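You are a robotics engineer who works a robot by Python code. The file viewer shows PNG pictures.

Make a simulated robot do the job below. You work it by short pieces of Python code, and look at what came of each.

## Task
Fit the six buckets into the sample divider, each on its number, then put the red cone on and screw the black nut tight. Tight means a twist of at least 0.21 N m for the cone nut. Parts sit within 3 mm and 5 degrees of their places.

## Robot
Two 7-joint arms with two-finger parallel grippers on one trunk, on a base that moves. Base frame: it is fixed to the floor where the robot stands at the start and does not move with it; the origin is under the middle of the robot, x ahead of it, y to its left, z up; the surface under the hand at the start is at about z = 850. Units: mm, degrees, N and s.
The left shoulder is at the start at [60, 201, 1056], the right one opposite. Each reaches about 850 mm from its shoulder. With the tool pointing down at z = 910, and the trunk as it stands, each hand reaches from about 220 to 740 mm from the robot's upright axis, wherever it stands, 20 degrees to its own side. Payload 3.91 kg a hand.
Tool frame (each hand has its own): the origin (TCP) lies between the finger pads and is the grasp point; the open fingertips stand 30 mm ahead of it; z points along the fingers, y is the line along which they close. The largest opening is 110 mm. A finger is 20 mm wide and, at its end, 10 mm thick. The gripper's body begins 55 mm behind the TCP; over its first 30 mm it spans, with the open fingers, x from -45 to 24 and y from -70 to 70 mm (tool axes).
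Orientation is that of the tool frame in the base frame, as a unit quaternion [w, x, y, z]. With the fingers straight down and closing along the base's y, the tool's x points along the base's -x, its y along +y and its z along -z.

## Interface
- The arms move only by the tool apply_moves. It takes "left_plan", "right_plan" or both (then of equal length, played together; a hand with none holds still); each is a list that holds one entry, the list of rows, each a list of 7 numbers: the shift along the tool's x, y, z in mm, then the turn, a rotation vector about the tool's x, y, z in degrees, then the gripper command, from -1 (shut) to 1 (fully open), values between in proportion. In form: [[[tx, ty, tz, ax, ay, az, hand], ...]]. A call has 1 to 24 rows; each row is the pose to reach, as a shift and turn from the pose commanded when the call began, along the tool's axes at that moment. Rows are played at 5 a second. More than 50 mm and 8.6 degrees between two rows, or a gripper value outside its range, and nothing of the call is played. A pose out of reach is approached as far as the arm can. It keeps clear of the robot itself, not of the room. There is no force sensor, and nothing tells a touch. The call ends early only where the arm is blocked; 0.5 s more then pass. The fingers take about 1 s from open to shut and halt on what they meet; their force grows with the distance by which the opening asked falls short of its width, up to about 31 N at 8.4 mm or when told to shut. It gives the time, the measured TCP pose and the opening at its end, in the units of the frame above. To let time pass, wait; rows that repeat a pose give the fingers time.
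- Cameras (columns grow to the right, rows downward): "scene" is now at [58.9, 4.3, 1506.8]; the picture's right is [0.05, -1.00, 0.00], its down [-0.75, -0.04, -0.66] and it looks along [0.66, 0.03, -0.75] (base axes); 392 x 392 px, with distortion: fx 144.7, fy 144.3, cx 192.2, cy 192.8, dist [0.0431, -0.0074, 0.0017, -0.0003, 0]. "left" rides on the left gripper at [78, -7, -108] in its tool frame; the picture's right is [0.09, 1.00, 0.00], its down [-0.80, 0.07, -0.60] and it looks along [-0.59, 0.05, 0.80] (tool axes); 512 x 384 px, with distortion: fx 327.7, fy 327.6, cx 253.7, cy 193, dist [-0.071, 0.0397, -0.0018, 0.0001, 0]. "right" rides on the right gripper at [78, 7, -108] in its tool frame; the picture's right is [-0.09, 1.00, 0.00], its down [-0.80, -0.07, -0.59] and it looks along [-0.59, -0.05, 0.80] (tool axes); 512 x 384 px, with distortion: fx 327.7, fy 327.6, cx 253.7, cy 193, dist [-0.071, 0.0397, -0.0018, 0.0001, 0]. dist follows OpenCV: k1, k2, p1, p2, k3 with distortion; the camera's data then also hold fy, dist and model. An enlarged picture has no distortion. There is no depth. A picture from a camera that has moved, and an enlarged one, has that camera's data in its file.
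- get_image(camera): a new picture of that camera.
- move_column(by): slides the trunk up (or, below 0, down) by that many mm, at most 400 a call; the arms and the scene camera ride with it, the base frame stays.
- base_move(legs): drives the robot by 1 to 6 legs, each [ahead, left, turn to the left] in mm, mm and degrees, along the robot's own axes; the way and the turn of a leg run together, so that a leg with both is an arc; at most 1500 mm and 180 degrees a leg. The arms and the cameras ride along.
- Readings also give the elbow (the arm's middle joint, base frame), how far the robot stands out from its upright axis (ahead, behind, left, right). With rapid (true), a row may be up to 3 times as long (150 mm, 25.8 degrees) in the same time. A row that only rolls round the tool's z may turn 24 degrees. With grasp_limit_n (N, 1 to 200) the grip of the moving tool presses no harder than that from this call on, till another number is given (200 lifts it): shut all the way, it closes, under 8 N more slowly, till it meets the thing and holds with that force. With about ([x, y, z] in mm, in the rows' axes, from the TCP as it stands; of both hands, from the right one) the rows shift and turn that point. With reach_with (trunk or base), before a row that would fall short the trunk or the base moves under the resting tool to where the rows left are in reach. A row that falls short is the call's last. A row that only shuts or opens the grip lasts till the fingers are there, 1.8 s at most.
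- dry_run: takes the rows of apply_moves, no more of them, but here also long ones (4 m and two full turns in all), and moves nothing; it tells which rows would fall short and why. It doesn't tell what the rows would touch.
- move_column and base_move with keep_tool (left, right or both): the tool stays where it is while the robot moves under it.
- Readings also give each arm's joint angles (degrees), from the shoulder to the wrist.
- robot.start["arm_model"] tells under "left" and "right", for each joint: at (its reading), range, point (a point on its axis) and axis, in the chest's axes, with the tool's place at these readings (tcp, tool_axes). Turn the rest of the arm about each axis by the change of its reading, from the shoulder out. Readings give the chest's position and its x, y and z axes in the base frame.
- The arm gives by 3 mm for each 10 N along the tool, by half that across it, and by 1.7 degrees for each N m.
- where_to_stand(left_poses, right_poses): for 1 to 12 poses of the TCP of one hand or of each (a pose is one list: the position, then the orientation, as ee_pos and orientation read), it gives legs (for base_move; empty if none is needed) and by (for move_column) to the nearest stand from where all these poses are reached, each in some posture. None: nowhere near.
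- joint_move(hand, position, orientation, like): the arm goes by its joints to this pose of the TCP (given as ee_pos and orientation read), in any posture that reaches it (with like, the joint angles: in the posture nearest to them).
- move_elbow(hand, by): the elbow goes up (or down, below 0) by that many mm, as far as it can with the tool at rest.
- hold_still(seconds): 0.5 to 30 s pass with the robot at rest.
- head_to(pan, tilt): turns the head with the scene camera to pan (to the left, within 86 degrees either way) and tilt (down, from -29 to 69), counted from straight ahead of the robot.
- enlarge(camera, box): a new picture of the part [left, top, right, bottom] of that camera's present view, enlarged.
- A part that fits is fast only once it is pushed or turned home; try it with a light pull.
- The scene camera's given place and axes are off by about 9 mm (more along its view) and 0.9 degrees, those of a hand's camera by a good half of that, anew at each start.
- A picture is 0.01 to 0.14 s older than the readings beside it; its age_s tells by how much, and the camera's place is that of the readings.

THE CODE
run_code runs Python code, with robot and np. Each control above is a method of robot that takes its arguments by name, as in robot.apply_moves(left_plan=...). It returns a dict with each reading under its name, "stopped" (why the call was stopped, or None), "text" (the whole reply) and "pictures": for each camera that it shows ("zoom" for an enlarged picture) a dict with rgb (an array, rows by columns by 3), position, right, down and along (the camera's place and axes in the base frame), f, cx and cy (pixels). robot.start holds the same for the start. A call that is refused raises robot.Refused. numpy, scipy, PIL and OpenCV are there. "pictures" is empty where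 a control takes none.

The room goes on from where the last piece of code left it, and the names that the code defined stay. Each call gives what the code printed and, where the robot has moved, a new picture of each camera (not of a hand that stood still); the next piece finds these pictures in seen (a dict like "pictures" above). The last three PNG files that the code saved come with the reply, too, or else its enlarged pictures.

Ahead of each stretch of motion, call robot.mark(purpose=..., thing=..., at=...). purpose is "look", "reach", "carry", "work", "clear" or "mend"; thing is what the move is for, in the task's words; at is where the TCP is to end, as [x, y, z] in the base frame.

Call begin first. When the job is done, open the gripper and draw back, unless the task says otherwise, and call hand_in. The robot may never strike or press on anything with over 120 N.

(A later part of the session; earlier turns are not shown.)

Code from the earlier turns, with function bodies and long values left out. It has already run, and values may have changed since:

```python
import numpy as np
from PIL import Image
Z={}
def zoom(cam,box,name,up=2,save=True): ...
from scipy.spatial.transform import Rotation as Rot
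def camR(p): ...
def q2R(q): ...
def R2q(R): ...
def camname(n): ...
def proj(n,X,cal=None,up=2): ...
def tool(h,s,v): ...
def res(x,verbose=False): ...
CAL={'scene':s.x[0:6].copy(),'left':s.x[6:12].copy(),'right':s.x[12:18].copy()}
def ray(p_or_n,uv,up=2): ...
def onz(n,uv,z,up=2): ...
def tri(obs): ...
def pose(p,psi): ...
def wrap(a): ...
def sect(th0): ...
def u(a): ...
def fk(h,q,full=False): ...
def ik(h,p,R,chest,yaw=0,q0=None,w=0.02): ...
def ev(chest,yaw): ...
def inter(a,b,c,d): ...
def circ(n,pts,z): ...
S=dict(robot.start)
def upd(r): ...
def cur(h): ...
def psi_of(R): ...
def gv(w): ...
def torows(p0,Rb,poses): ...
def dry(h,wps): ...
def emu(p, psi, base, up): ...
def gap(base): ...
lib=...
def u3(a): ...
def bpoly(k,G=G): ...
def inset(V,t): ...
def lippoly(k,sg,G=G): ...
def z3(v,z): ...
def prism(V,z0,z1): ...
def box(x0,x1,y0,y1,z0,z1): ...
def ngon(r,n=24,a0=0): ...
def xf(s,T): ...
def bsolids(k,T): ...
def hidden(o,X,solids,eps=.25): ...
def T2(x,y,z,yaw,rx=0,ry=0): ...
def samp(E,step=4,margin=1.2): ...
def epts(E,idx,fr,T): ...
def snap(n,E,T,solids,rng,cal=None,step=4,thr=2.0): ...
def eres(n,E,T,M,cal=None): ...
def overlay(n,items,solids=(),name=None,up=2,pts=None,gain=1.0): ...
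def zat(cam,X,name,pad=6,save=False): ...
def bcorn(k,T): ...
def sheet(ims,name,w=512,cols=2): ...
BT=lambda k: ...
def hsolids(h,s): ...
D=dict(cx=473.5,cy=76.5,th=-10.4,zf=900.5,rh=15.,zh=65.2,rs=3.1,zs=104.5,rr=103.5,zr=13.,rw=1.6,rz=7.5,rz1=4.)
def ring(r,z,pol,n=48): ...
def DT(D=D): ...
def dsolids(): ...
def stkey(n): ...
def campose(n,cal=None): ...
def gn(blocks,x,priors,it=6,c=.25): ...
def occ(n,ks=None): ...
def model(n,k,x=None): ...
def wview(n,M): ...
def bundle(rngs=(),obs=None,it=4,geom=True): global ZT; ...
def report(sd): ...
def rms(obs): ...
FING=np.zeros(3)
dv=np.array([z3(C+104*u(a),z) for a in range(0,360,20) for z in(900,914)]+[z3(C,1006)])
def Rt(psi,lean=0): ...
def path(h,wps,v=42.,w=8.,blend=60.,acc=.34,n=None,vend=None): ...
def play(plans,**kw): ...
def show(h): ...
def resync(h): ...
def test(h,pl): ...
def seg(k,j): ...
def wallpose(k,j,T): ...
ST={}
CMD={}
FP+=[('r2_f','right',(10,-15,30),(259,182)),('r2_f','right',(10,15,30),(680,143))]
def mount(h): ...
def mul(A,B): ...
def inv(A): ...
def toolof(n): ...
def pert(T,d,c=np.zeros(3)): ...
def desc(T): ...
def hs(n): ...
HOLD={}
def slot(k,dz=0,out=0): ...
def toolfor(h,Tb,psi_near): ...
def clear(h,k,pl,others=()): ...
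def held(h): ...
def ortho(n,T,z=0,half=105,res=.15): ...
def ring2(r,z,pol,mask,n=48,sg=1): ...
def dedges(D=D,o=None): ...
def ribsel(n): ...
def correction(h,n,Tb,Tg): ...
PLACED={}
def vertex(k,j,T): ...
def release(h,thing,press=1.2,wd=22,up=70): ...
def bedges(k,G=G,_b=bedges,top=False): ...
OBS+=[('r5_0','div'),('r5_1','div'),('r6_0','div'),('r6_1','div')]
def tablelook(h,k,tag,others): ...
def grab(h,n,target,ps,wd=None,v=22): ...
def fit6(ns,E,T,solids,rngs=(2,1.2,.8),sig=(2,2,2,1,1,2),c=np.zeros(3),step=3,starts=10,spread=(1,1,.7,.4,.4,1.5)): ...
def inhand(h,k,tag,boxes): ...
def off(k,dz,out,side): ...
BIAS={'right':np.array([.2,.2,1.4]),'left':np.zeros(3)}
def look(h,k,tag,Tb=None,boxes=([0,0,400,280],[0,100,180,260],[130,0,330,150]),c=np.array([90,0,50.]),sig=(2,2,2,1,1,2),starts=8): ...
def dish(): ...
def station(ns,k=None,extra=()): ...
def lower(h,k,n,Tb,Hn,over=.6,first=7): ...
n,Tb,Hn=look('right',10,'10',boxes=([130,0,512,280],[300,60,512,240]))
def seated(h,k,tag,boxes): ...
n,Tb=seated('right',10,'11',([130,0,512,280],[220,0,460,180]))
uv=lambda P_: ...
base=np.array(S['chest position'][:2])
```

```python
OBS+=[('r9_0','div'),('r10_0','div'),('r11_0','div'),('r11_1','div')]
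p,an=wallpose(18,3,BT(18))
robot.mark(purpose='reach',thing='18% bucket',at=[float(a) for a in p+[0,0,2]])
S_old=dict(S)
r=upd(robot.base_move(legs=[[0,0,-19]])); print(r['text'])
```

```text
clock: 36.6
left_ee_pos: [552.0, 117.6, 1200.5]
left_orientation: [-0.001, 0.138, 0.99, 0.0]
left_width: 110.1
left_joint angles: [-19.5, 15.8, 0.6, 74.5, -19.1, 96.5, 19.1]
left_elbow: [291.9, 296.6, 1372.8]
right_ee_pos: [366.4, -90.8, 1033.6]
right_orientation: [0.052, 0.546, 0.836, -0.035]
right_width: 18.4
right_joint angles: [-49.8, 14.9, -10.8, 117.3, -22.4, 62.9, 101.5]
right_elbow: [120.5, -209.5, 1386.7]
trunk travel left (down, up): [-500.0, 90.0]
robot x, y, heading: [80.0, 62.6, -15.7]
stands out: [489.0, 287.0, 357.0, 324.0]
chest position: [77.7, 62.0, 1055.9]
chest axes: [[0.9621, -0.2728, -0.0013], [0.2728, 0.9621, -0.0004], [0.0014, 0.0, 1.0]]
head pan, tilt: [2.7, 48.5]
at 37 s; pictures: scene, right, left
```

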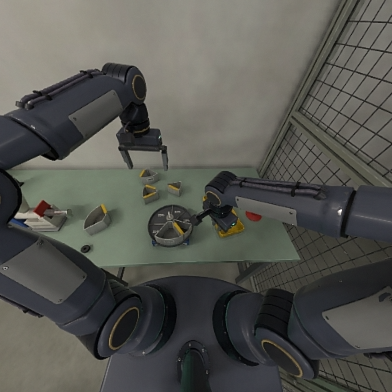

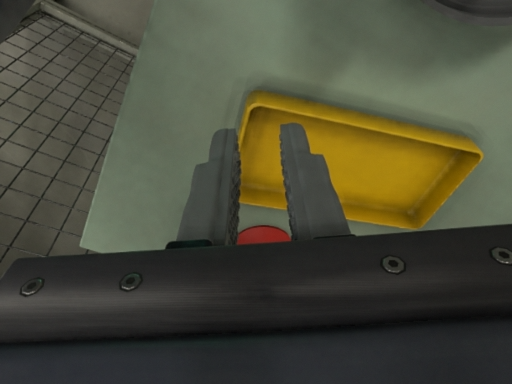

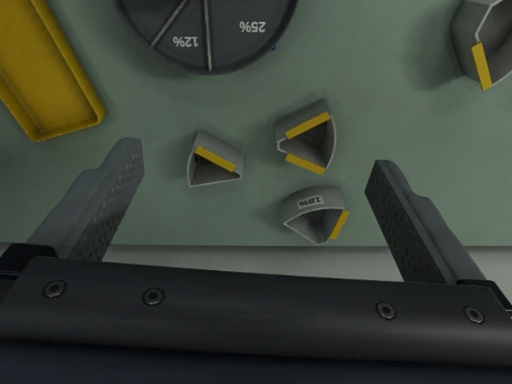

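```python
dyaw=np.degrees(np.arctan2(S['chest axes'][0][1],S['chest axes'][0][0])-np.arctan2(S_old['chest axes'][0][1],S_old['chest axes'][0][0])); print(dyaw)
Rz=Rot.from_euler('z',dyaw,degrees=True).as_matrix()
for h in('left','right'):
    pn=np.array(S['chest position'])+Rz@(CMD[h][0]-np.array(S_old['chest position'])); CMD[h]=(pn,Rz@CMD[h][1]); ST[h][:3]=pn; ST[h][3]+=dyaw; show(h)
new=[]
for k in(18,12,15,25):
    for c in 'ls':
        n=f'{c}12_{k}'
        if zat(camname(c),bcorn(k,BT(k)),n) is not None: Z[n]['occ']=[s_ for j in(18,12,15,25) for s_ in bsolids(j,BT(j))]; new.append((n,k))
zat('left',dv,'l12_div'); Z['l12_div']['occ']=[]; new.append(('l12_div','div'))
zat('scene',[[468,-349,850],[510,-390,850],[430,-310,850]],'s12_cone'); zat('scene',[[460,447,850]],'s12_nut')
OBS+=new; sd=bundle([2.5,1.2],obs=new,it=3); report(sd); rms(new); print(CAL[stkey('l12_18')],CAL[stkey('s12_18')])
cone0=tri({'s_cone':(523,431),'r_cone':(471,467)}); print(cone0)
p,an=wallpose(18,3,BT(18)); ps=an+90; print(p,ps)
plL=path('left',[(p+[-45,-8,120],ps,0,26),(p+[0,0,50],ps,0,26)],blend=60)
s0=ST['right']; c0=cone0[0]
plR=path('right',[([c0[0]-8,c0[1]+20,1035],-25,0,56),([c0[0],c0[1],955],-25,0,56)],blend=60,n=len(plL))
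tl,tr=test('left',plL),test('right',plR); print(len(plL),len(plR),tl,tr)
assert tl.startswith('every') and tr.startswith('every')
r=play({'left':plL,'right':plR})
n=tablelook('left',18,'13',[12,15])
print('tool',desc(toolof(n)),psi_of(toolof(n)[1]),wallpose(18,3,BT(18)))
```

```text
-18.91434753984834
left t 36.6 cmd [ 552.09  118.69 1200.5   -15.82    0.      1.  ] meas-cmd [-0.09 -1.09  0.  ] rot [-0.02  0.   -0.05] w 110.1 q [-19.5, 15.8, 0.6, 74.5, -19.1, 96.5, 19.1] chest [77.7, 62.0, 1055.9]
right t 36.6 cmd [ 364.68  -90.43 1032.62  -66.18   -7.     -0.67] meas-cmd [ 1.72 -0.37  0.98] rot [-0.21  0.02 -0.12] w 18.4 q [-49.8, 14.9, -10.8, 117.3, -22.4, 62.9, 101.5] chest [77.7, 62.0, 1055.9]
scene [-10.77   0.7    3.06  -1.1    0.35  -0.81] [0.65 0.71 0.8  0.07 0.08 0.08]
left [-2.29 -4.67 -2.72  0.45  0.06 -0.46] [0.27 0.46 0.7  0.07 0.07 0.08]
right [-3.18  3.71  5.36  0.05  0.15  0.39] [0.18 0.43 0.64 0.05 0.05 0.06]
ZT 850.52 [0.76] fing [-0.31  1.16 -0.34]
{'g': 2.36, 'xin': 17.92, 'Ro': 97.97, 'H': 60.11, 't': 2.92, 'lipz': 3.97, 'l0': 34.1, 'l1': 93.92, 'ln': 8.26}
{'cx': 471.08, 'cy': 75.68, 'th': -10.67, 'zf': 901.21, 'rh': 15.0, 'zh': 64.82, 'rs': 3.0, 'zs': 104.89, 'rr': 103.04, 'zr': 11.66, 'rw': 1.53, 'rz': 8.85, 'rz1': 5.94, 'rb': -4.0, 'ri': 101.3} [0.28] [0.21] [0.74]
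20 [ 791.09 -331.77  140.48] [0.51 0.45 0.1 ]
10 [765.94 -95.3  -73.36] [0.39 0.39 0.1 ]
18 [ 897.4   174.79 -171.52] [0.44 0.49 0.08]
12 [ 728.16   82.34 -111.22] [0.34 0.35 0.07]
25 [559.58 351.96  69.1 ] [0.42 0.34 0.08]
15 [678.58 105.13  82.53] [0.32 0.32 0.07]
l12_18 18 169 0.07 | s12_18 18 165 0.14 | l12_12 12 163 0.1 | s12_12 12 156 0.14 | l12_15 15 175 0.05 | s12_15 15 187 0.1 | l12_25 25 124 0.14 | s12_25 25 240 0.17 | l12_div div 120 0.07 | 
[-0.38 -0.23 -0.76 -0.03 -0.04  0.07] [ 0.22  0.09 -0.02 -0.02  0.02  0.01]
(array([ 465.18, -350.74,  879.07]), [0.0, 0.0])
[804.01 152.12 910.63] -76.35133439076967
12 12 every row is in reach every row is in reach
left t 40.8 cmd [804.01 152.12 960.63 -76.35   0.    -0.53] meas-cmd [-1.31 -1.32  1.67] rot [ 0.02 -0.16 -0.  ] w 26.6 q [4.9, 62.5, 5.3, 31.5, -24.9, 85.3, -61.2] chest [79.4, 61.2, 1056.7]
right t 40.8 cmd [ 465.18 -350.74  955.    -25.      0.      0.02] meas-cmd [ 1.32 -1.86  1.2 ] rot [ 0.2  -0.16  0.04] w 56.4 q [-5.5, 29.6, -16.8, 93.2, -13.8, 55.6, 7.9] chest [79.4, 61.2, 1056.7]
l13_18 18 149 0.11 | 
station [ 0.54  0.19  1.15  0.02 -0.09 -0.11] cal [-2.13 -4.66 -2.46  0.46  0.02 -0.52] [ 897.18  175.01 -171.5 ] [0.4  0.44 0.08] ZT 850.6465236252512
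tool pos [802.66 151.59 962.22] yaw 103.72 tilt(z axis, deg) [0.03 0.08] -76.27597463161317 (array([803.81, 152.3 , 910.73]), np.float64(-166.3320715874345))
at 41 s; pictures: scene, right, left, a.png
```

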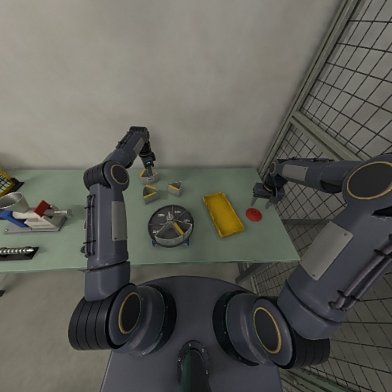

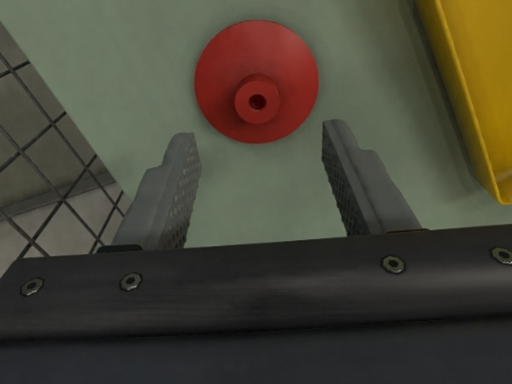

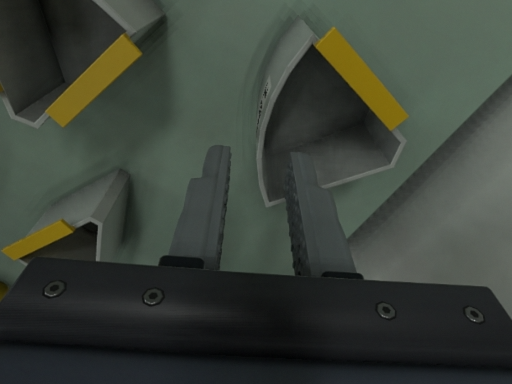

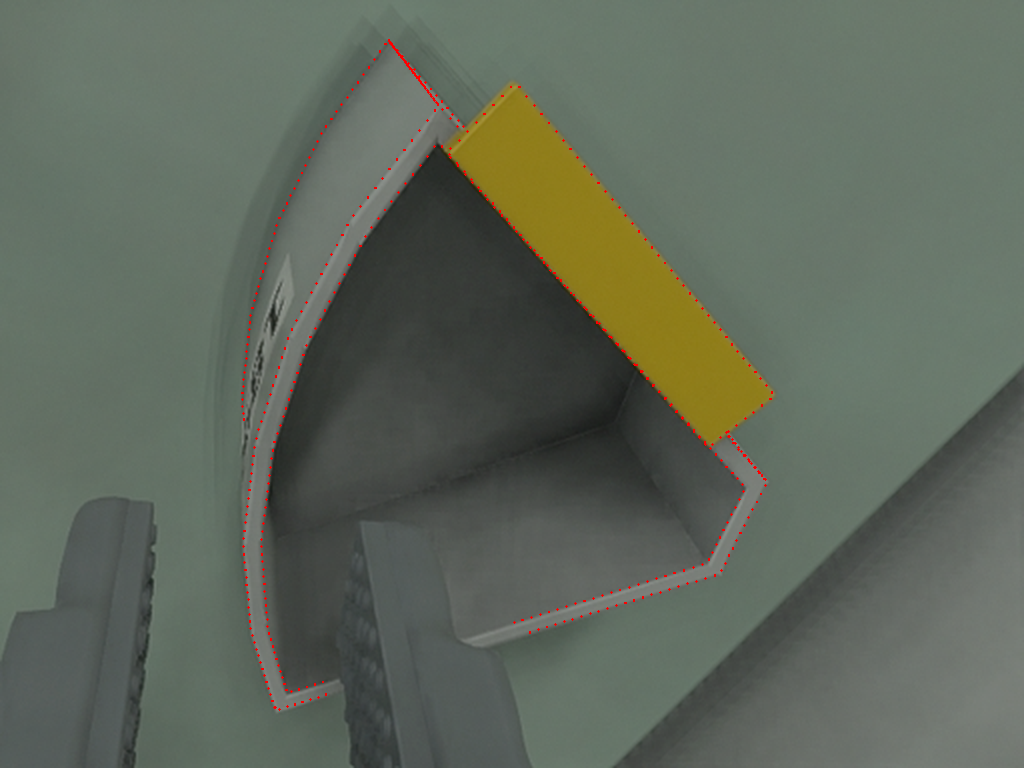

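```python
REL={20:T2(-.53,.38,0,0),10:T2(.73,-.29,0,-.11)}
def replace():
    for k in REL: PLACED[k]=mul(slot(k),REL[k])
def seated(h,k,tag,boxes):
    n,Tb,Hn=look(h,k,tag,Tb=slot(k),boxes=boxes,sig=(1.5,1.5,2,1.5,1.5,1.5),starts=5)
    Tr=mul(inv(slot(k)),Tb); REL[k]=T2(*(Tr[0]+Tr[1]@[0,0,60])[:2],0,np.degrees(np.arctan2(Tr[1][1,0],Tr[1][0,0]))); replace(); return n,Tb
FP+=[(n,'left',(10,-13.3,30),(153,502)),(n,'left',(10,13.3,30),(358,521))]
sd=bundle(it=2); print(CAL['left'],FING); replace()
p,an=wallpose(18,3,BT(18))
r=grab('left',n,p+[0,0,2.5],an+90)
def inhand(h,k,tag,boxes):
    ns=[]
    for i,b in enumerate(boxes):
        n=f'{h[0]}{tag}_{i}'; zoom(h,list(b),n,save=False)['S']=dict(S); ns.append(n)
    T=fit6(ns,bedges(k),BT(k),lambda n,T:hs(n)+bsolids(k,T),c=np.array([90,0,50.]),sig=(2,2,1.5,.15,.15,2),starts=14)
    print(desc(T),'|',desc(BT(k))); HOLD[h]=mul(inv(toolof(ns[0])),T)
    sheet([overlay(n,[(bedges(k),T,'red')],hs(n)+bsolids(k,T),False,gain=1.3) for n in ns],'a',1000,len(ns))
inhand('left',18,'14',[[180,0,500,270]])
```

```text
[-2.06 -4.58 -2.43  0.45  0.02 -0.51] [-0.28  1.1  -0.36]
move [  1.24   0.65 -48.95] -0.06136943835207376
left t 43.0 cmd [805.25 152.76 911.68 -76.41   0.    -1.  ] meas-cmd [-0.75 -1.26  0.42] rot [ 0.09 -0.07  0.06] w 3.1 q [6.6, 65.1, 4.9, 35.0, -25.0, 79.2, -60.6] chest [79.4, 61.2, 1056.7]
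fit [ 0.19  0.59 -1.21  0.02 -0.44 -0.06] sd [0.08 0.07 0.14 0.09 0.07 0.09] score 125 [('l14_0', 166, 0.11)]
pos [897.82 175.49 850.12] yaw -171.57 tilt(z axis, deg) [-0.44 -0.02] | pos [897.23 174.97 850.64] yaw -171.51 tilt(z axis, deg) [0. 0.]
at 43 s; pictures: scene, left, a.png
```

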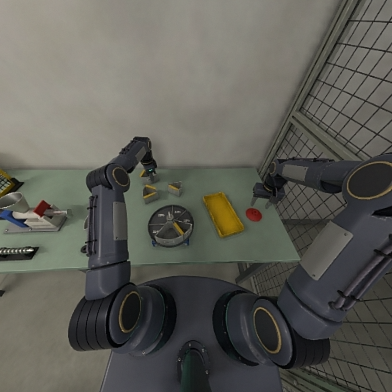

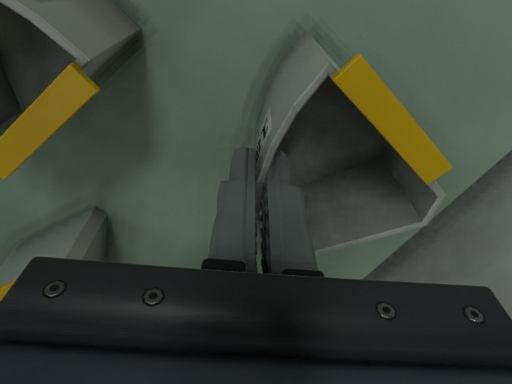

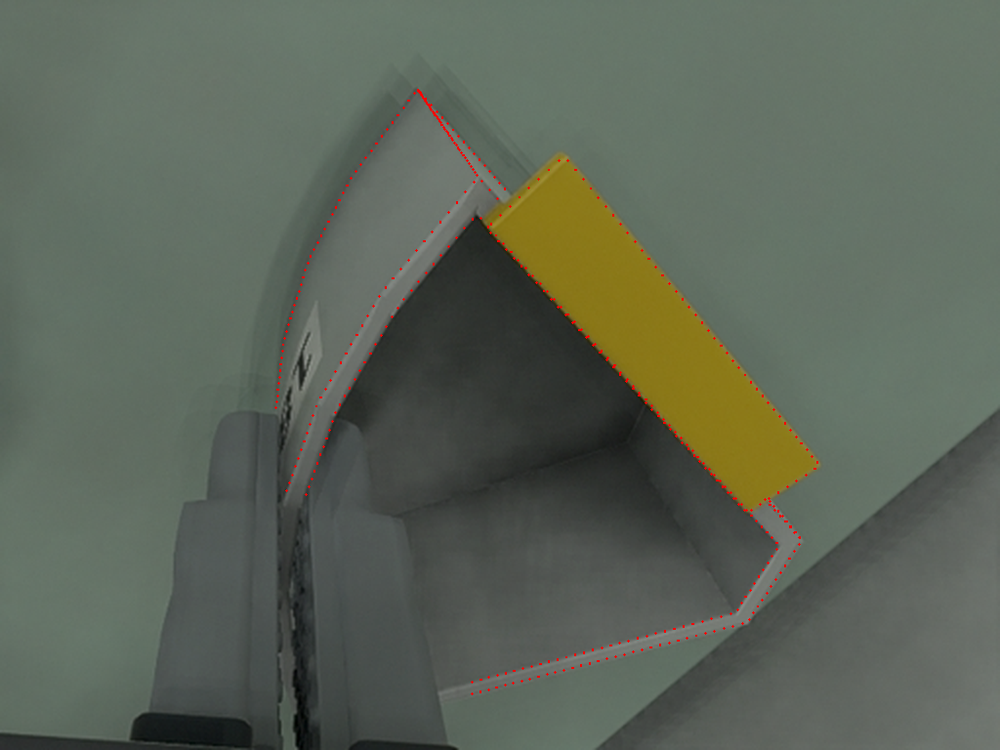

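```python
BIAS['left']=np.array([-.8,-.7,1.0])
def carry(h,k,hover,psn,lift,via,table,blend=(70,55),minc=4.5,go=True):
    tp,ps=toolfor(h,hover,psn); tp=tp-BIAS[h]; s0=ST[h]; p0=s0[:3]
    pl=path(h,[(p0+lift,s0[3]+.04*(ps-s0[3]),s0[4],None),([tp[0]+via[0],tp[1]+via[1],via[2]],ps,s0[4],None),(tp,ps,s0[4],None)],blend=list(blend),v=40)
    cl=clear(h,k,pl,list(PLACED.items())+[(j,BT(j)) for j in table]); tt=test(h,pl); print(tp,ps,len(pl),cl,tt)
    if not(min(cl.values())>minc and tt.startswith('every') and go): print('NOT PLAYED'); return None
    robot.mark(purpose='carry',thing=f'{k}% bucket',at=[float(a) for a in toolfor(h,slot(k),psn)[0]])
    return play({h:pl})
r=carry('left',18,off(18,24,4,3),9,[-22,0,125],[4,-14,1110],[12,15])
if r: n,Tb,Hn=look('left',18,'15',boxes=([130,0,512,280],[300,60,512,260]))
```

```text
[490.07 -22.03 987.19] 8.917416942286309 18 {'hub': 5.8, 'stud': 16.7, 'dish': 11.4, '20_0': 19.4, '10_0': 10.2, '10_1': 19.2, '12_0': 58.5, '12_1': 68.7, '15_0': 32.4, '15_1': 29.6, '15_2': 66.9} every row is in reach
left t 47.0 cmd [490.07 -22.03 987.19   8.92   0.    -1.  ] meas-cmd [-2.37 -1.27  0.61] rot [-0.11 -0.12  0.14] w 3.1 q [-35.6, 33.3, -7.2, 99.9, -16.0, 57.9, 63.8] chest [79.1, 62.4, 1054.9]
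station [ 0.36 -0.52 -1.73  0.16  0.    0.06] sd [0.2  0.15 0.25 0.04 0.04 0.04] n 450 med 0.2
fit [ 0.18 -0.39  1.21 -0.51  0.36  0.03] sd [0.05 0.05 0.09 0.06 0.09 0.06] score 292 [('l15_0', 189, 0.09), ('l15_1', 161, 0.07)]
slip [-0.12 -0.42 -1.21] [ 0.45  0.43 -0.03]
in slot frame: pos [ 5.44  1.88 25.07] yaw 0.03 tilt(z axis, deg) [-0.21  0.21] middle [ 5.44  1.92 25.33] top [ 5.22  2.14 25.32]
at 47 s; pictures: scene, left, a.png
```

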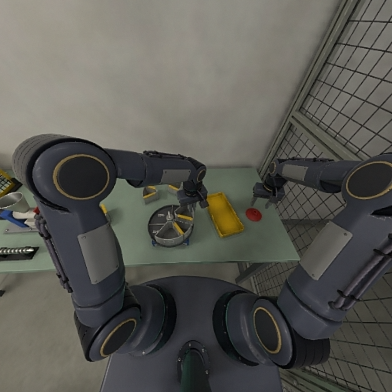

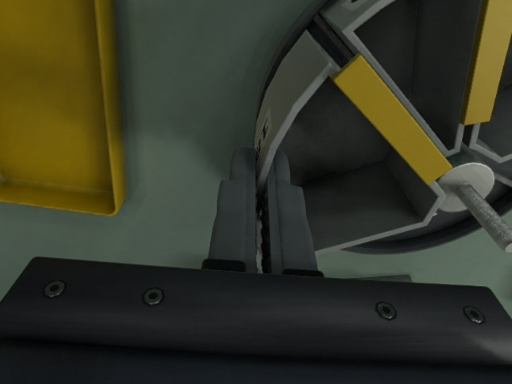

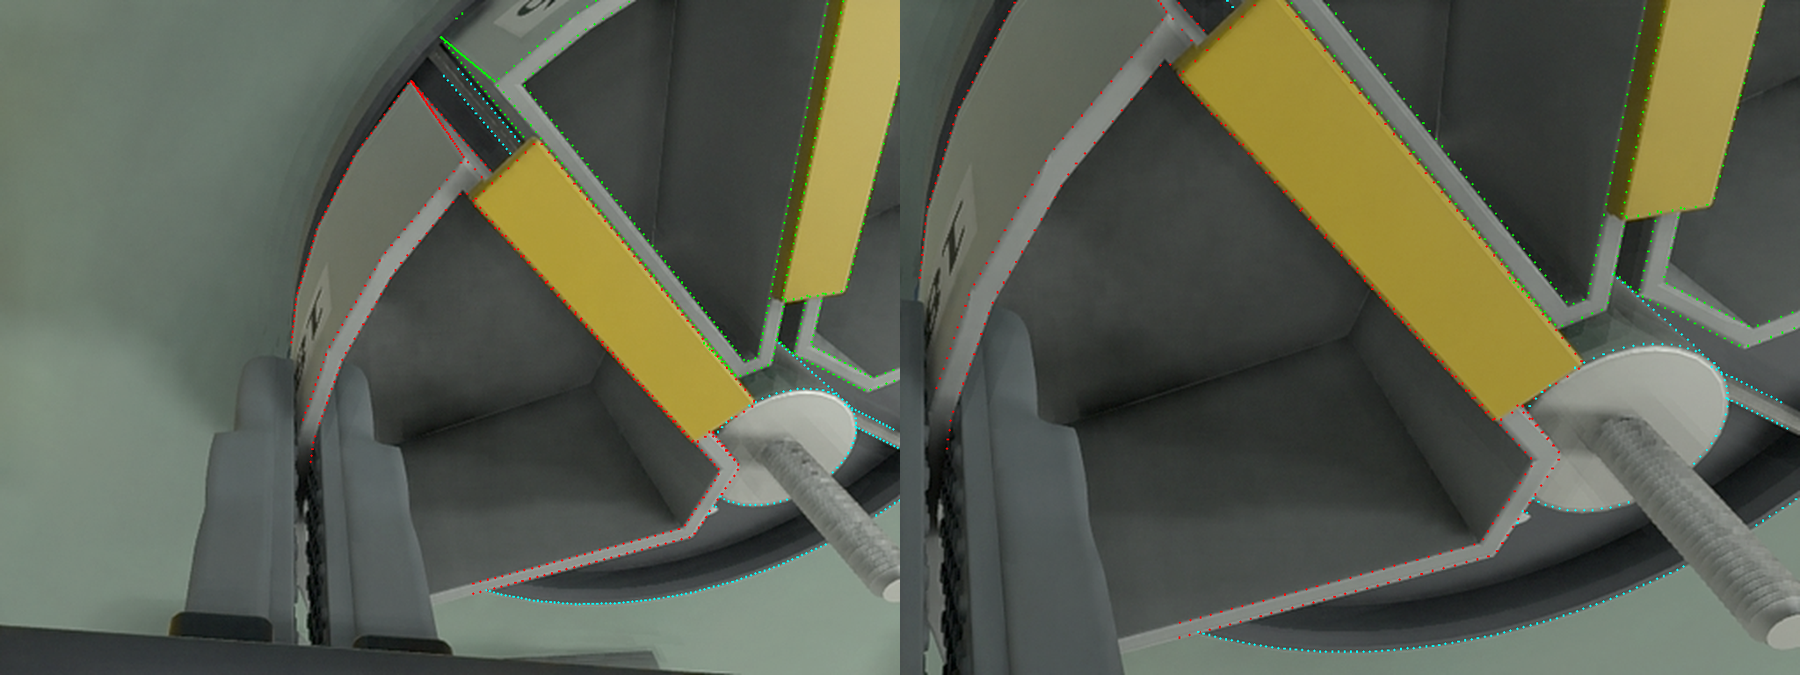

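```python
r=lower('left',18,n,Tb,Hn,first=8)
n,Tb,Hn=look('left',18,'16',boxes=([130,0,512,280],[300,60,512,260]))
```

```text
move [ -2.28   5.3  -25.33] -0.03031965673437753
left t 48.3 cmd [487.79 -16.74 961.27   8.89   0.    -1.  ] meas-cmd [-1.99 -1.46  0.63] rot [0.   0.   0.17] w 3.1 q [-34.7, 34.8, -7.7, 102.7, -16.5, 53.5, 63.9] chest [79.0, 62.4, 1054.9]
station [-0.45 -0.14 -2.28 -0.07 -0.1   0.07] sd [0.14 0.1  0.17 0.03 0.04 0.04] n 358 med 0.22
fit [ 0.13  0.16 -0.06  0.   -0.14 -0.08] sd [0.05 0.05 0.1  0.06 0.09 0.06] score 293 [('l16_0', 194, 0.09), ('l16_1', 163, 0.07)]
slip [-0.16  0.13  0.06] [ 0.02 -0.14  0.08]
in slot frame: pos [-0.34 -0.03  0.59] yaw -0.10 tilt(z axis, deg) [-0.11  0.04] middle [-0.34 -0.16  0.73] top [-0.46 -0.12  0.73]
at 48 s; pictures: scene, left, a.png
```

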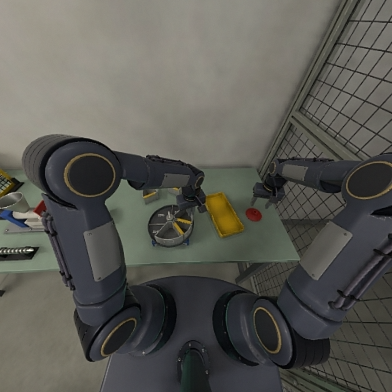

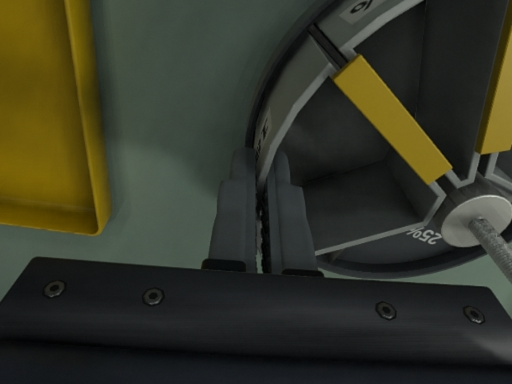

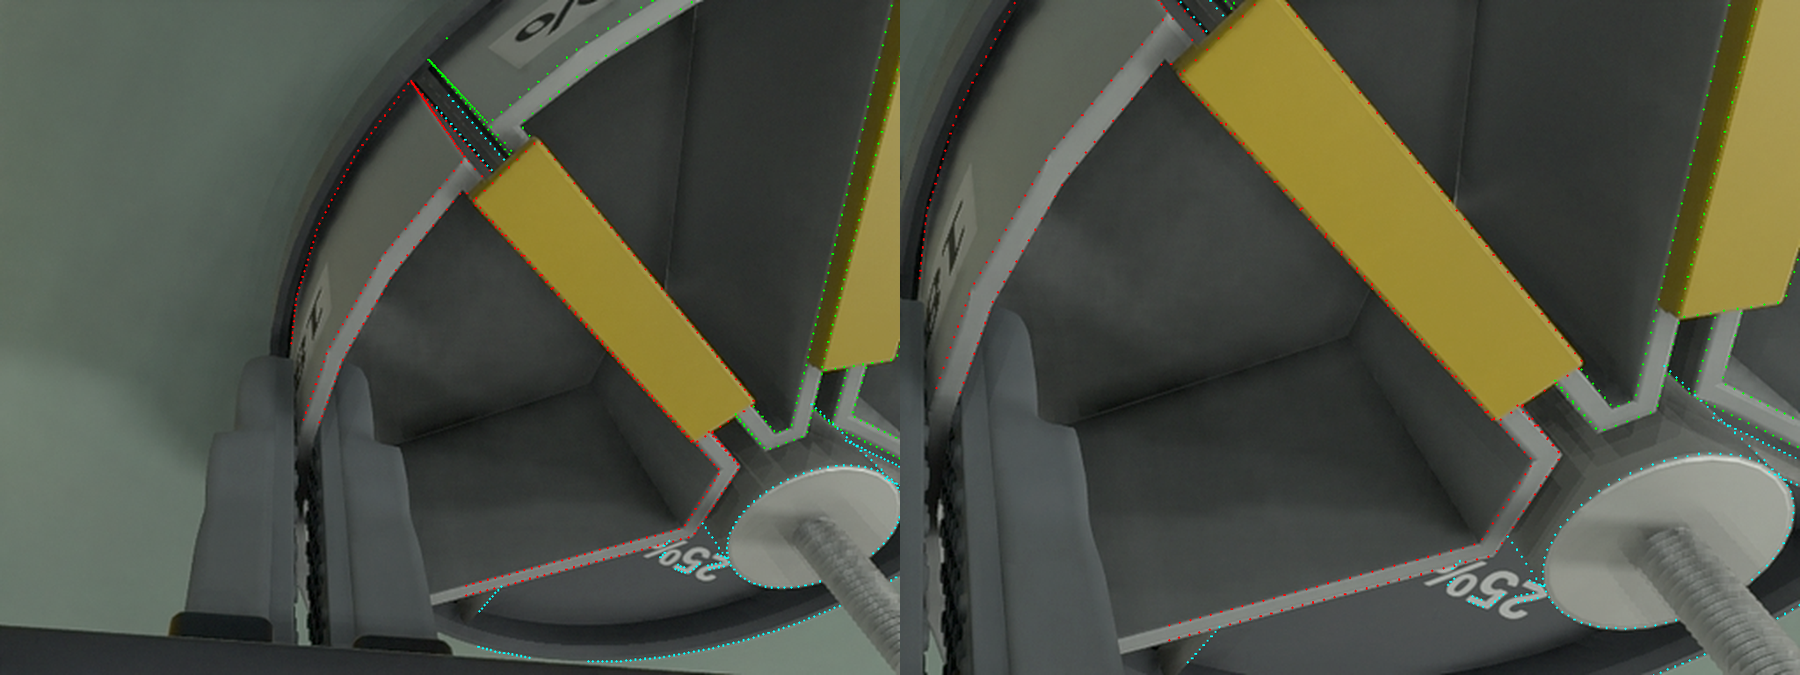

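```python
r=release('left','18% bucket',press=1.8,wd=22)
HOLD.pop('left')
n,Tb=seated('left',18,'17',([130,0,512,280],[220,0,460,220]))
```

```text
left t 50.9 cmd [ 487.79  -16.74 1031.27    8.89    0.     -0.6 ] meas-cmd [-3.19 -1.26 -0.37] rot [-0.12  0.11  0.06] w 21.9 q [-36.8, 28.8, -6.9, 97.2, -15.3, 65.3, 63.1] chest [78.9, 62.5, 1054.9]
station [-0.7   0.28 -0.55  0.01 -0.07  0.03] sd [0.18 0.2  0.18 0.04 0.04 0.05] n 544 med 0.14
fit [-0.07  0.9   0.18 -0.2   0.08  0.04] sd [0.06 0.05 0.17 0.08 0.14 0.07] score 371 [('l17_0', 218, 0.08), ('l17_1', 218, 0.07)]
in slot frame: pos [-0.74 -0.16 -0.13] yaw 0.04 tilt(z axis, deg) [-0.19  0.1 ] middle [-0.74 -0.11  0.11] top [-0.94 -0.01  0.11]
at 51 s; pictures: scene, left, a.png
```

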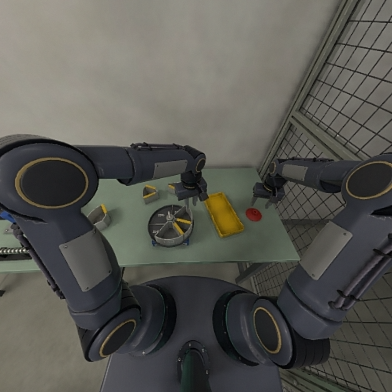

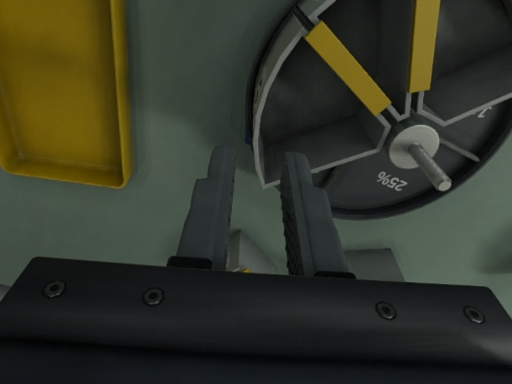

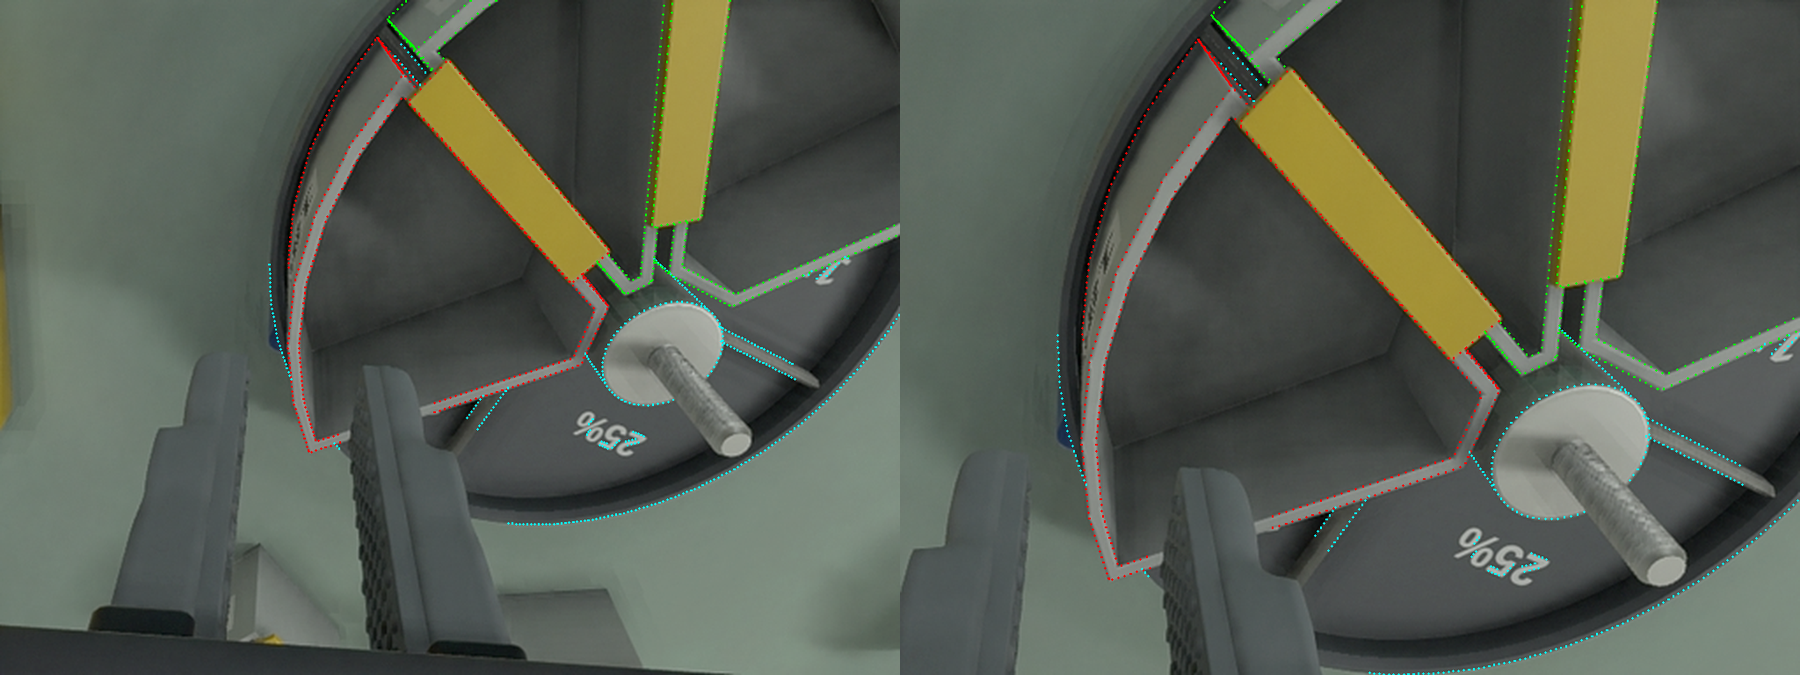

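```python
OBS+=[('l15_0','div'),('l16_0','div'),('l17_0','div'),('l17_1','div')]
p,an=wallpose(12,2,BT(12)); ps=an+90; s0=ST['left']; BIAS['left']=np.array([-1.3,-1.,.8]); q=p-BIAS['left']
pl=path('left',[([q[0]-20,q[1],1035],ps,0,22),(q+[0,0,50],ps,0,22)],blend=60)
tt=test('left',pl); print(len(pl),tt); assert tt.startswith('every')
robot.mark(purpose='reach',thing='12% bucket',at=[float(a) for a in p+[0,0,2]])
r=play({'left':pl})
n=tablelook('left',12,'18',[15]); replace()
print('tool',desc(toolof(n)),psi_of(toolof(n)[1]),wallpose(12,2,BT(12)))
```

```text
9 every row is in reach
left t 53.2 cmd [702.64  -8.82 959.92 -16.15   0.    -0.6 ] meas-cmd [-1.74  0.42  0.98] rot [ 0.1  -0.13  0.16] w 21.9 q [-15.0, 56.7, -3.7, 55.1, -17.3, 73.5, 18.4] chest [79.5, 62.4, 1054.9]
l18_12 12 151 0.11 | 
station [ 0.24  0.45  0.49  0.06 -0.08 -0.01] cal [-2.05 -4.68 -2.76  0.42  0.02 -0.54] [ 728.07   82.68 -111.18] [0.29 0.29 0.07] ZT 850.6205566976813
tool pos [701.27  -9.22 960.6 ] yaw 164.00 tilt(z axis, deg) [ 0. -0.] -16.00046347316643 (array([701.37,  -9.68, 910.71]), np.float64(-106.12248335756762))
at 53 s; pictures: scene, left, a.png
```

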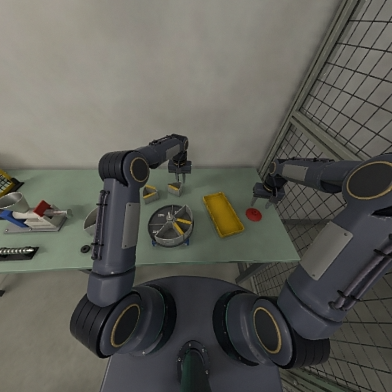

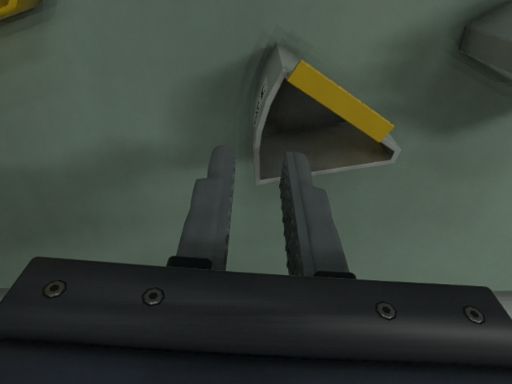

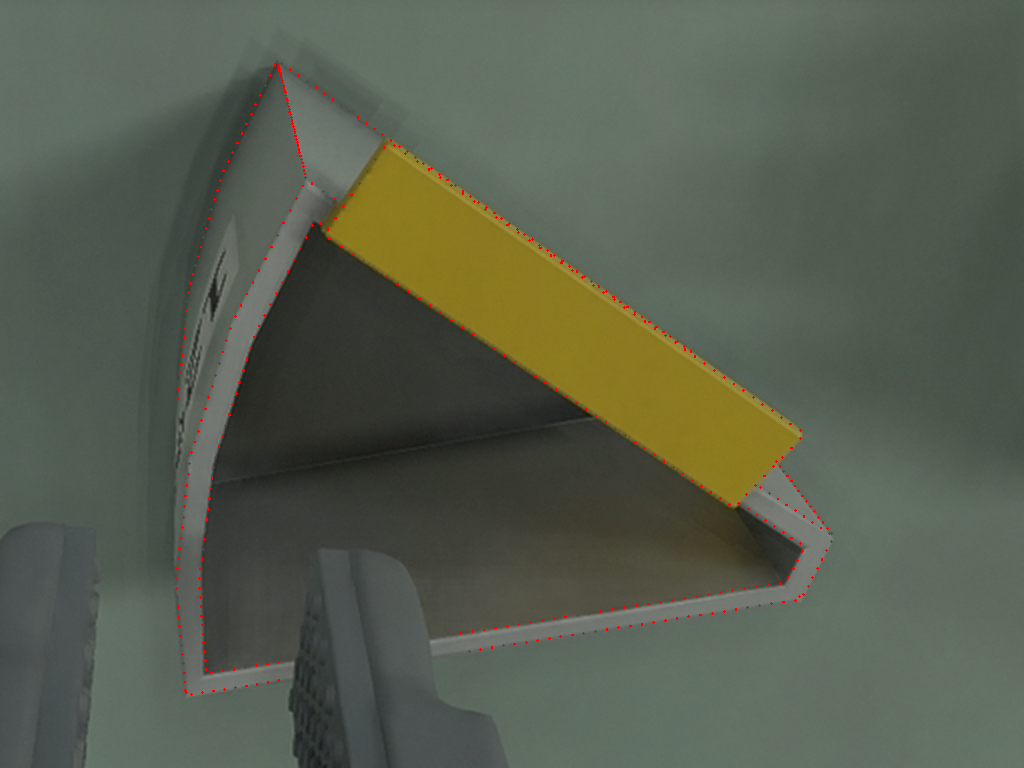

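```python
p,an=wallpose(12,2,BT(12))
r=grab('left',n,p+[0,0,2.5],an+90)
inhand('left',12,'19',[[180,20,500,260]])
carry('left',12,off(12,24,4,3),63,[-10,0,120],[12,-2,1075],[15],go=False)
```

```text
move [  0.1   -0.46 -47.4 ] -0.12201988440119749
left t 55.2 cmd [702.74  -9.28 912.53 -16.27   0.    -1.  ] meas-cmd [-0.04 -0.72  0.87] rot [ 0.02  0.11 -0.05] w 3.1 q [-12.7, 60.2, -2.0, 57.1, -19.5, 68.1, 19.2] chest [79.6, 62.4, 1054.7]
fit [ 0.38  1.57  0.36  0.12 -0.57 -0.78] sd [0.11 0.05 0.16 0.07 0.08 0.08] score 132 [('l19_0', 169, 0.11)]
pos [730.09  83.89 851.47] yaw -111.96 tilt(z axis, deg) [-0.57 -0.11] | pos [728.07  82.68 850.62] yaw -111.18 tilt(z axis, deg) [0. 0.]
[562.98  33.64 986.35] 63.298275027262406 15 {'hub': 7.5, 'stud': 18.4, 'dish': 11.3, '20_0': 38.3, '10_0': 25.2, '10_1': 47.0, '18_0': 10.4, '18_1': 28.0, '15_0': 48.3, '15_1': 44.8, '15_2': 56.3} every row is in reach
NOT PLAYED
at 55 s; pictures: scene, left, a.png
```

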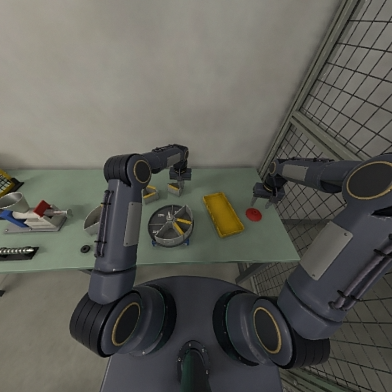

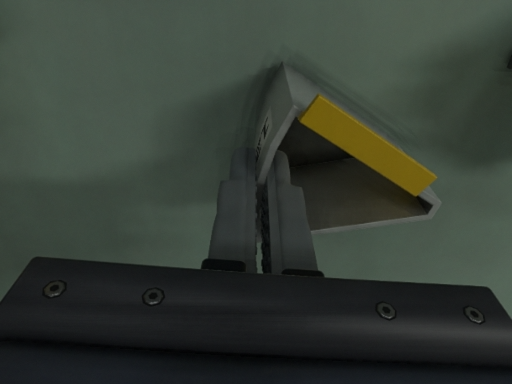

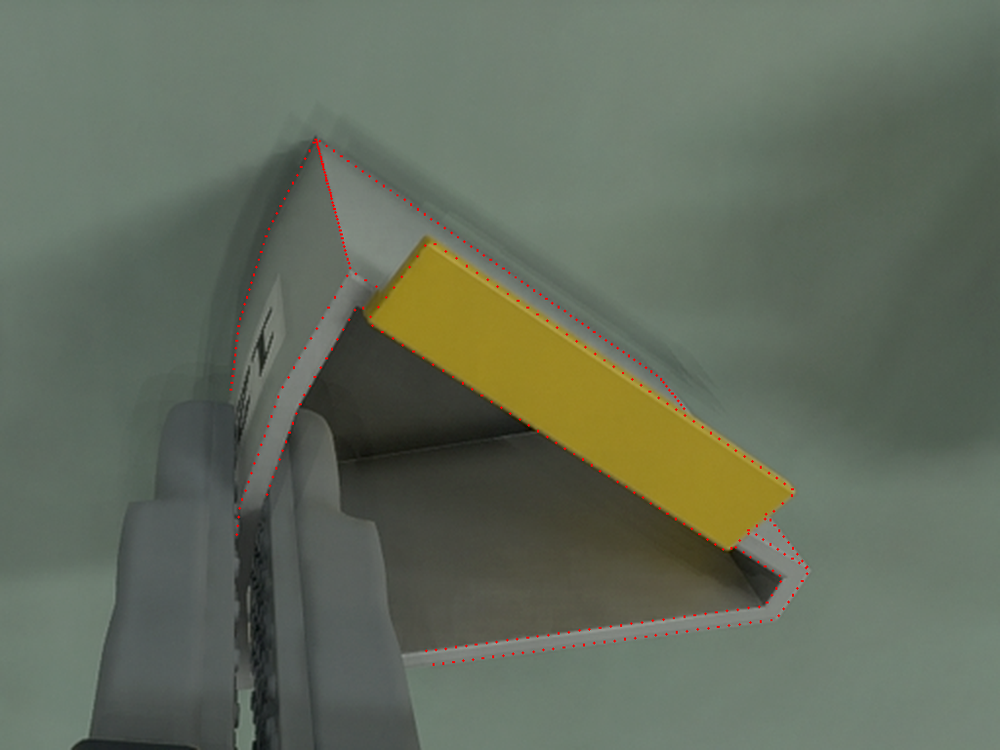

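```python
r=carry('left',12,off(12,24,4,3),63,[-10,0,115],[14,-2,1070],[15])
if r: n,Tb,Hn=look('left',12,'20',boxes=([130,0,512,280],[300,60,512,260]))
```

```text
[562.98  33.64 986.35] 63.298275027262406 15 {'hub': 7.5, 'stud': 18.4, 'dish': 11.3, '20_0': 38.3, '10_0': 25.2, '10_1': 47.0, '18_0': 10.4, '18_1': 28.0, '15_0': 47.9, '15_1': 44.8, '15_2': 53.4} every row is in reach
left t 58.7 cmd [562.98  33.64 986.35  63.3    0.    -1.  ] meas-cmd [-0.38 -1.74  1.35] rot [ 0.04  0.16 -0.05] w 3.1 q [-32.5, 34.5, -19.6, 93.5, -9.8, 59.5, 100.1] chest [79.1, 62.5, 1054.7]
station [ 0.52 -1.74 -0.93 -0.65 -0.2   0.07] sd [0.17 0.11 0.15 0.03 0.05 0.04] n 403 med 0.14
fit [-0.3  -0.42  0.74 -0.78  0.02 -0.1 ] sd [0.03 0.08 0.11 0.07 0.06 0.05] score 282 [('l20_0', 168, 0.08), ('l20_1', 170, 0.07)]
slip [ 0.51  0.08 -0.75] [0.33 0.7  0.09]
in slot frame: pos [ 4.41  3.5  25.35] yaw -0.27 tilt(z axis, deg) [-0.15 -0.59] middle [ 4.41  3.17 25.53] top [ 4.26  2.56 25.53]
at 59 s; pictures: scene, left, a.png
```

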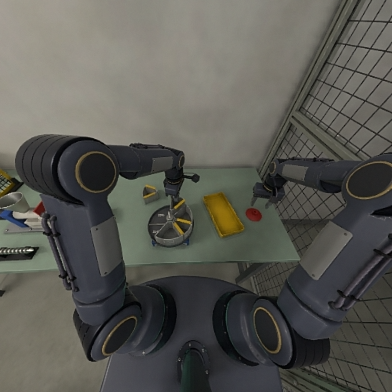

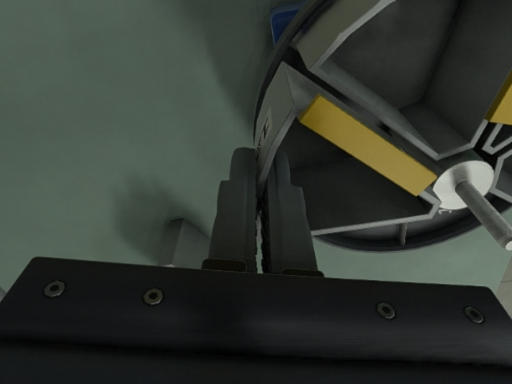

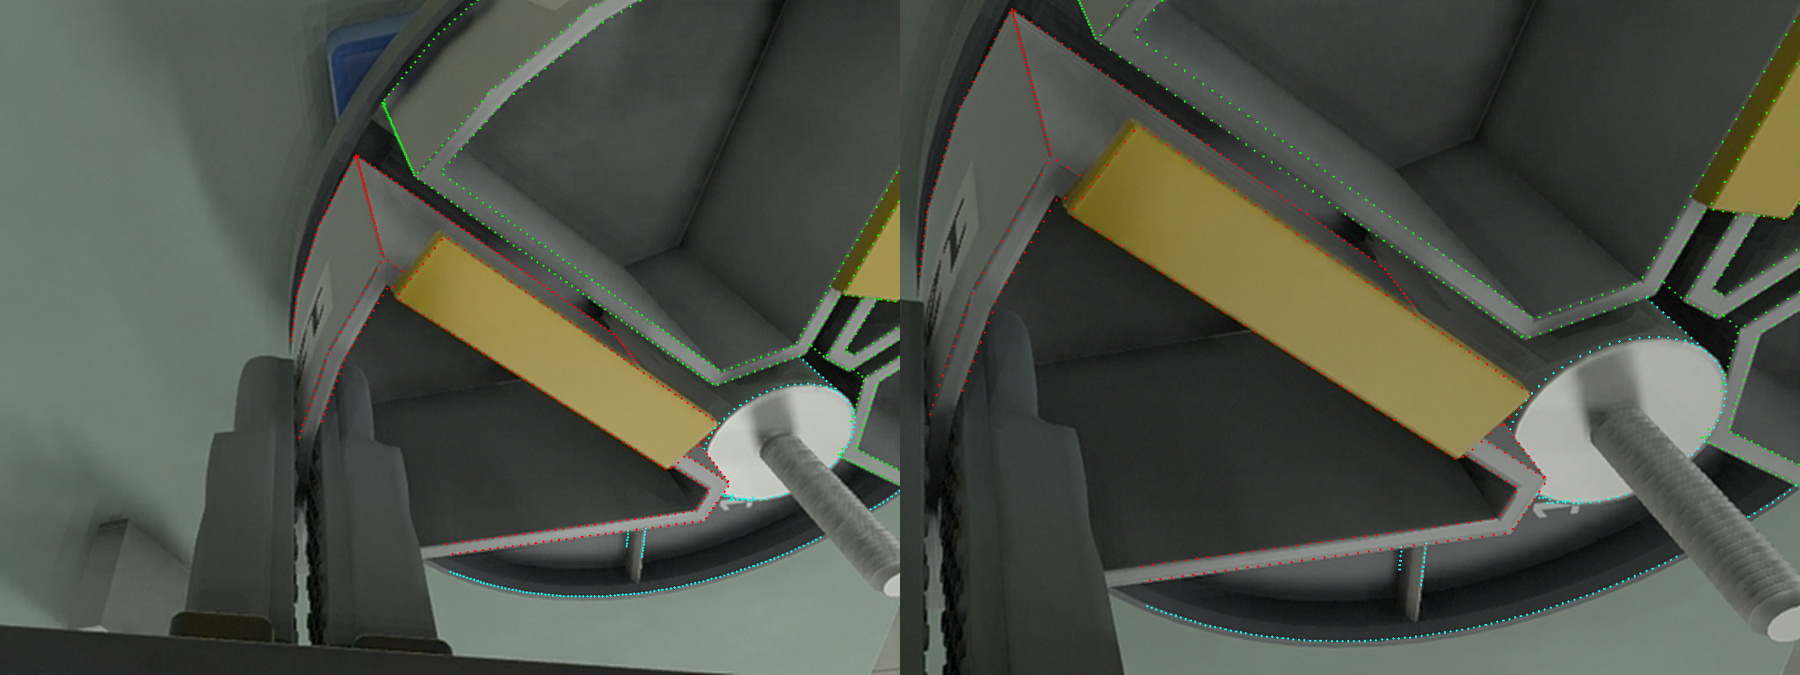

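```python
src='def snap'+lib.split('def snap')[1].split('def eres')[0]
src=src.replace("g=gr.mean(1) if pol[i]==1 else (","g=-2*(gr[:,1]-(gr[:,0]+gr[:,2])/2) if pol[i]==2 else gr.mean(1) if pol[i]==1 else (")
exec(src)
_ring2=ring2
def ring2(r,z,pol,mask,n=48,sg=1): return _ring2(r,z,2,mask,n,sg)
n,Tb,Hn=look('left',12,'20',boxes=([130,0,512,280],[300,60,512,260]))
```

```text
station [ 0.32 -0.32 -0.21 -0.05 -0.07  0.12] sd [0.16 0.11 0.14 0.03 0.04 0.04] n 417 med 0.11
fit [-0.3  -0.4   0.75 -0.79  0.01 -0.09] sd [0.03 0.08 0.11 0.07 0.06 0.05] score 281 [('l20_0', 166, 0.08), ('l20_1', 169, 0.07)]
slip [ 0.5   0.09 -0.75] [0.34 0.71 0.09]
in slot frame: pos [ 4.22  3.21 24.86] yaw -0.23 tilt(z axis, deg) [-0.14  0.02] middle [ 4.22  2.93 25.03] top [ 4.07  2.96 25.03]
at 59 s; pictures: a.png
```

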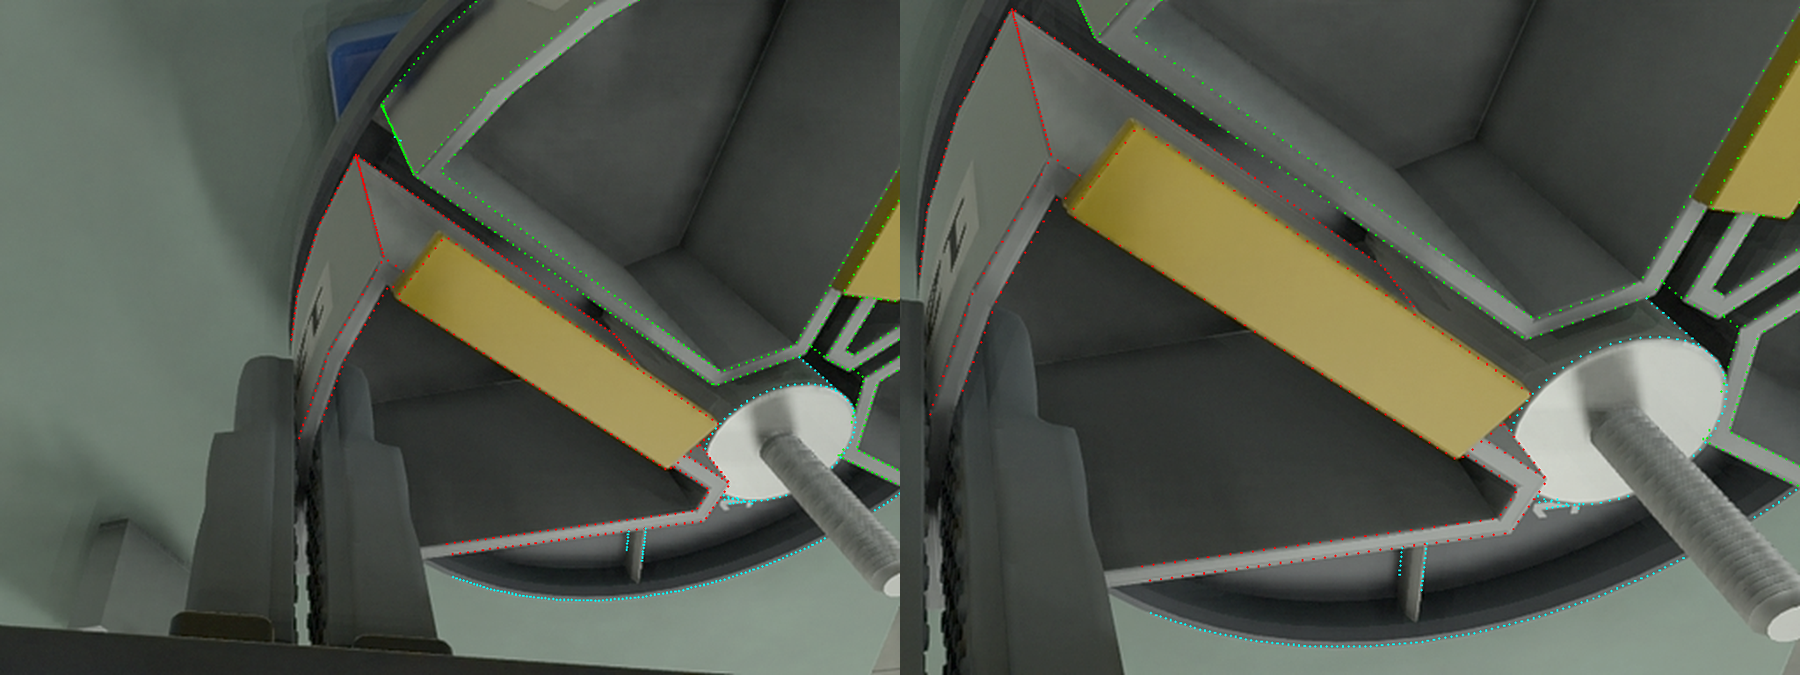

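```python
r=lower('left',12,n,Tb,Hn,first=8)
n,Tb,Hn=look('left',12,'21',boxes=([130,0,512,280],[300,60,512,260]))
```

```text
move [ -5.11  -0.12 -25.03] 0.2326943518268081
left t 59.9 cmd [557.88  33.52 960.72  63.53   0.    -1.  ] meas-cmd [-1.18 -0.62  1.28] rot [0.   0.   0.22] w 3.1 q [-31.9, 36.3, -19.7, 96.2, -9.5, 55.0, 100.7] chest [79.1, 62.4, 1054.8]
station [ 1.03  0.38 -0.5  -0.1  -0.01  0.15] sd [0.12 0.12 0.12 0.04 0.04 0.04] n 272 med 0.12
fit [ 0.2   0.03 -0.07  0.11  0.13  0.19] sd [0.03 0.08 0.11 0.1  0.08 0.06] score 229 [('l21_0', 145, 0.1), ('l21_1', 141, 0.09)]
slip [-0.12 -0.17  0.07] [-0.17 -0.04 -0.19]
in slot frame: pos [-0.17 -0.47  1.12] yaw 0.36 tilt(z axis, deg) [0.1  0.06] middle [-0.17 -0.03  1.  ] top [-0.06  0.03  1.  ]
at 60 s; pictures: scene, left, a.png
```

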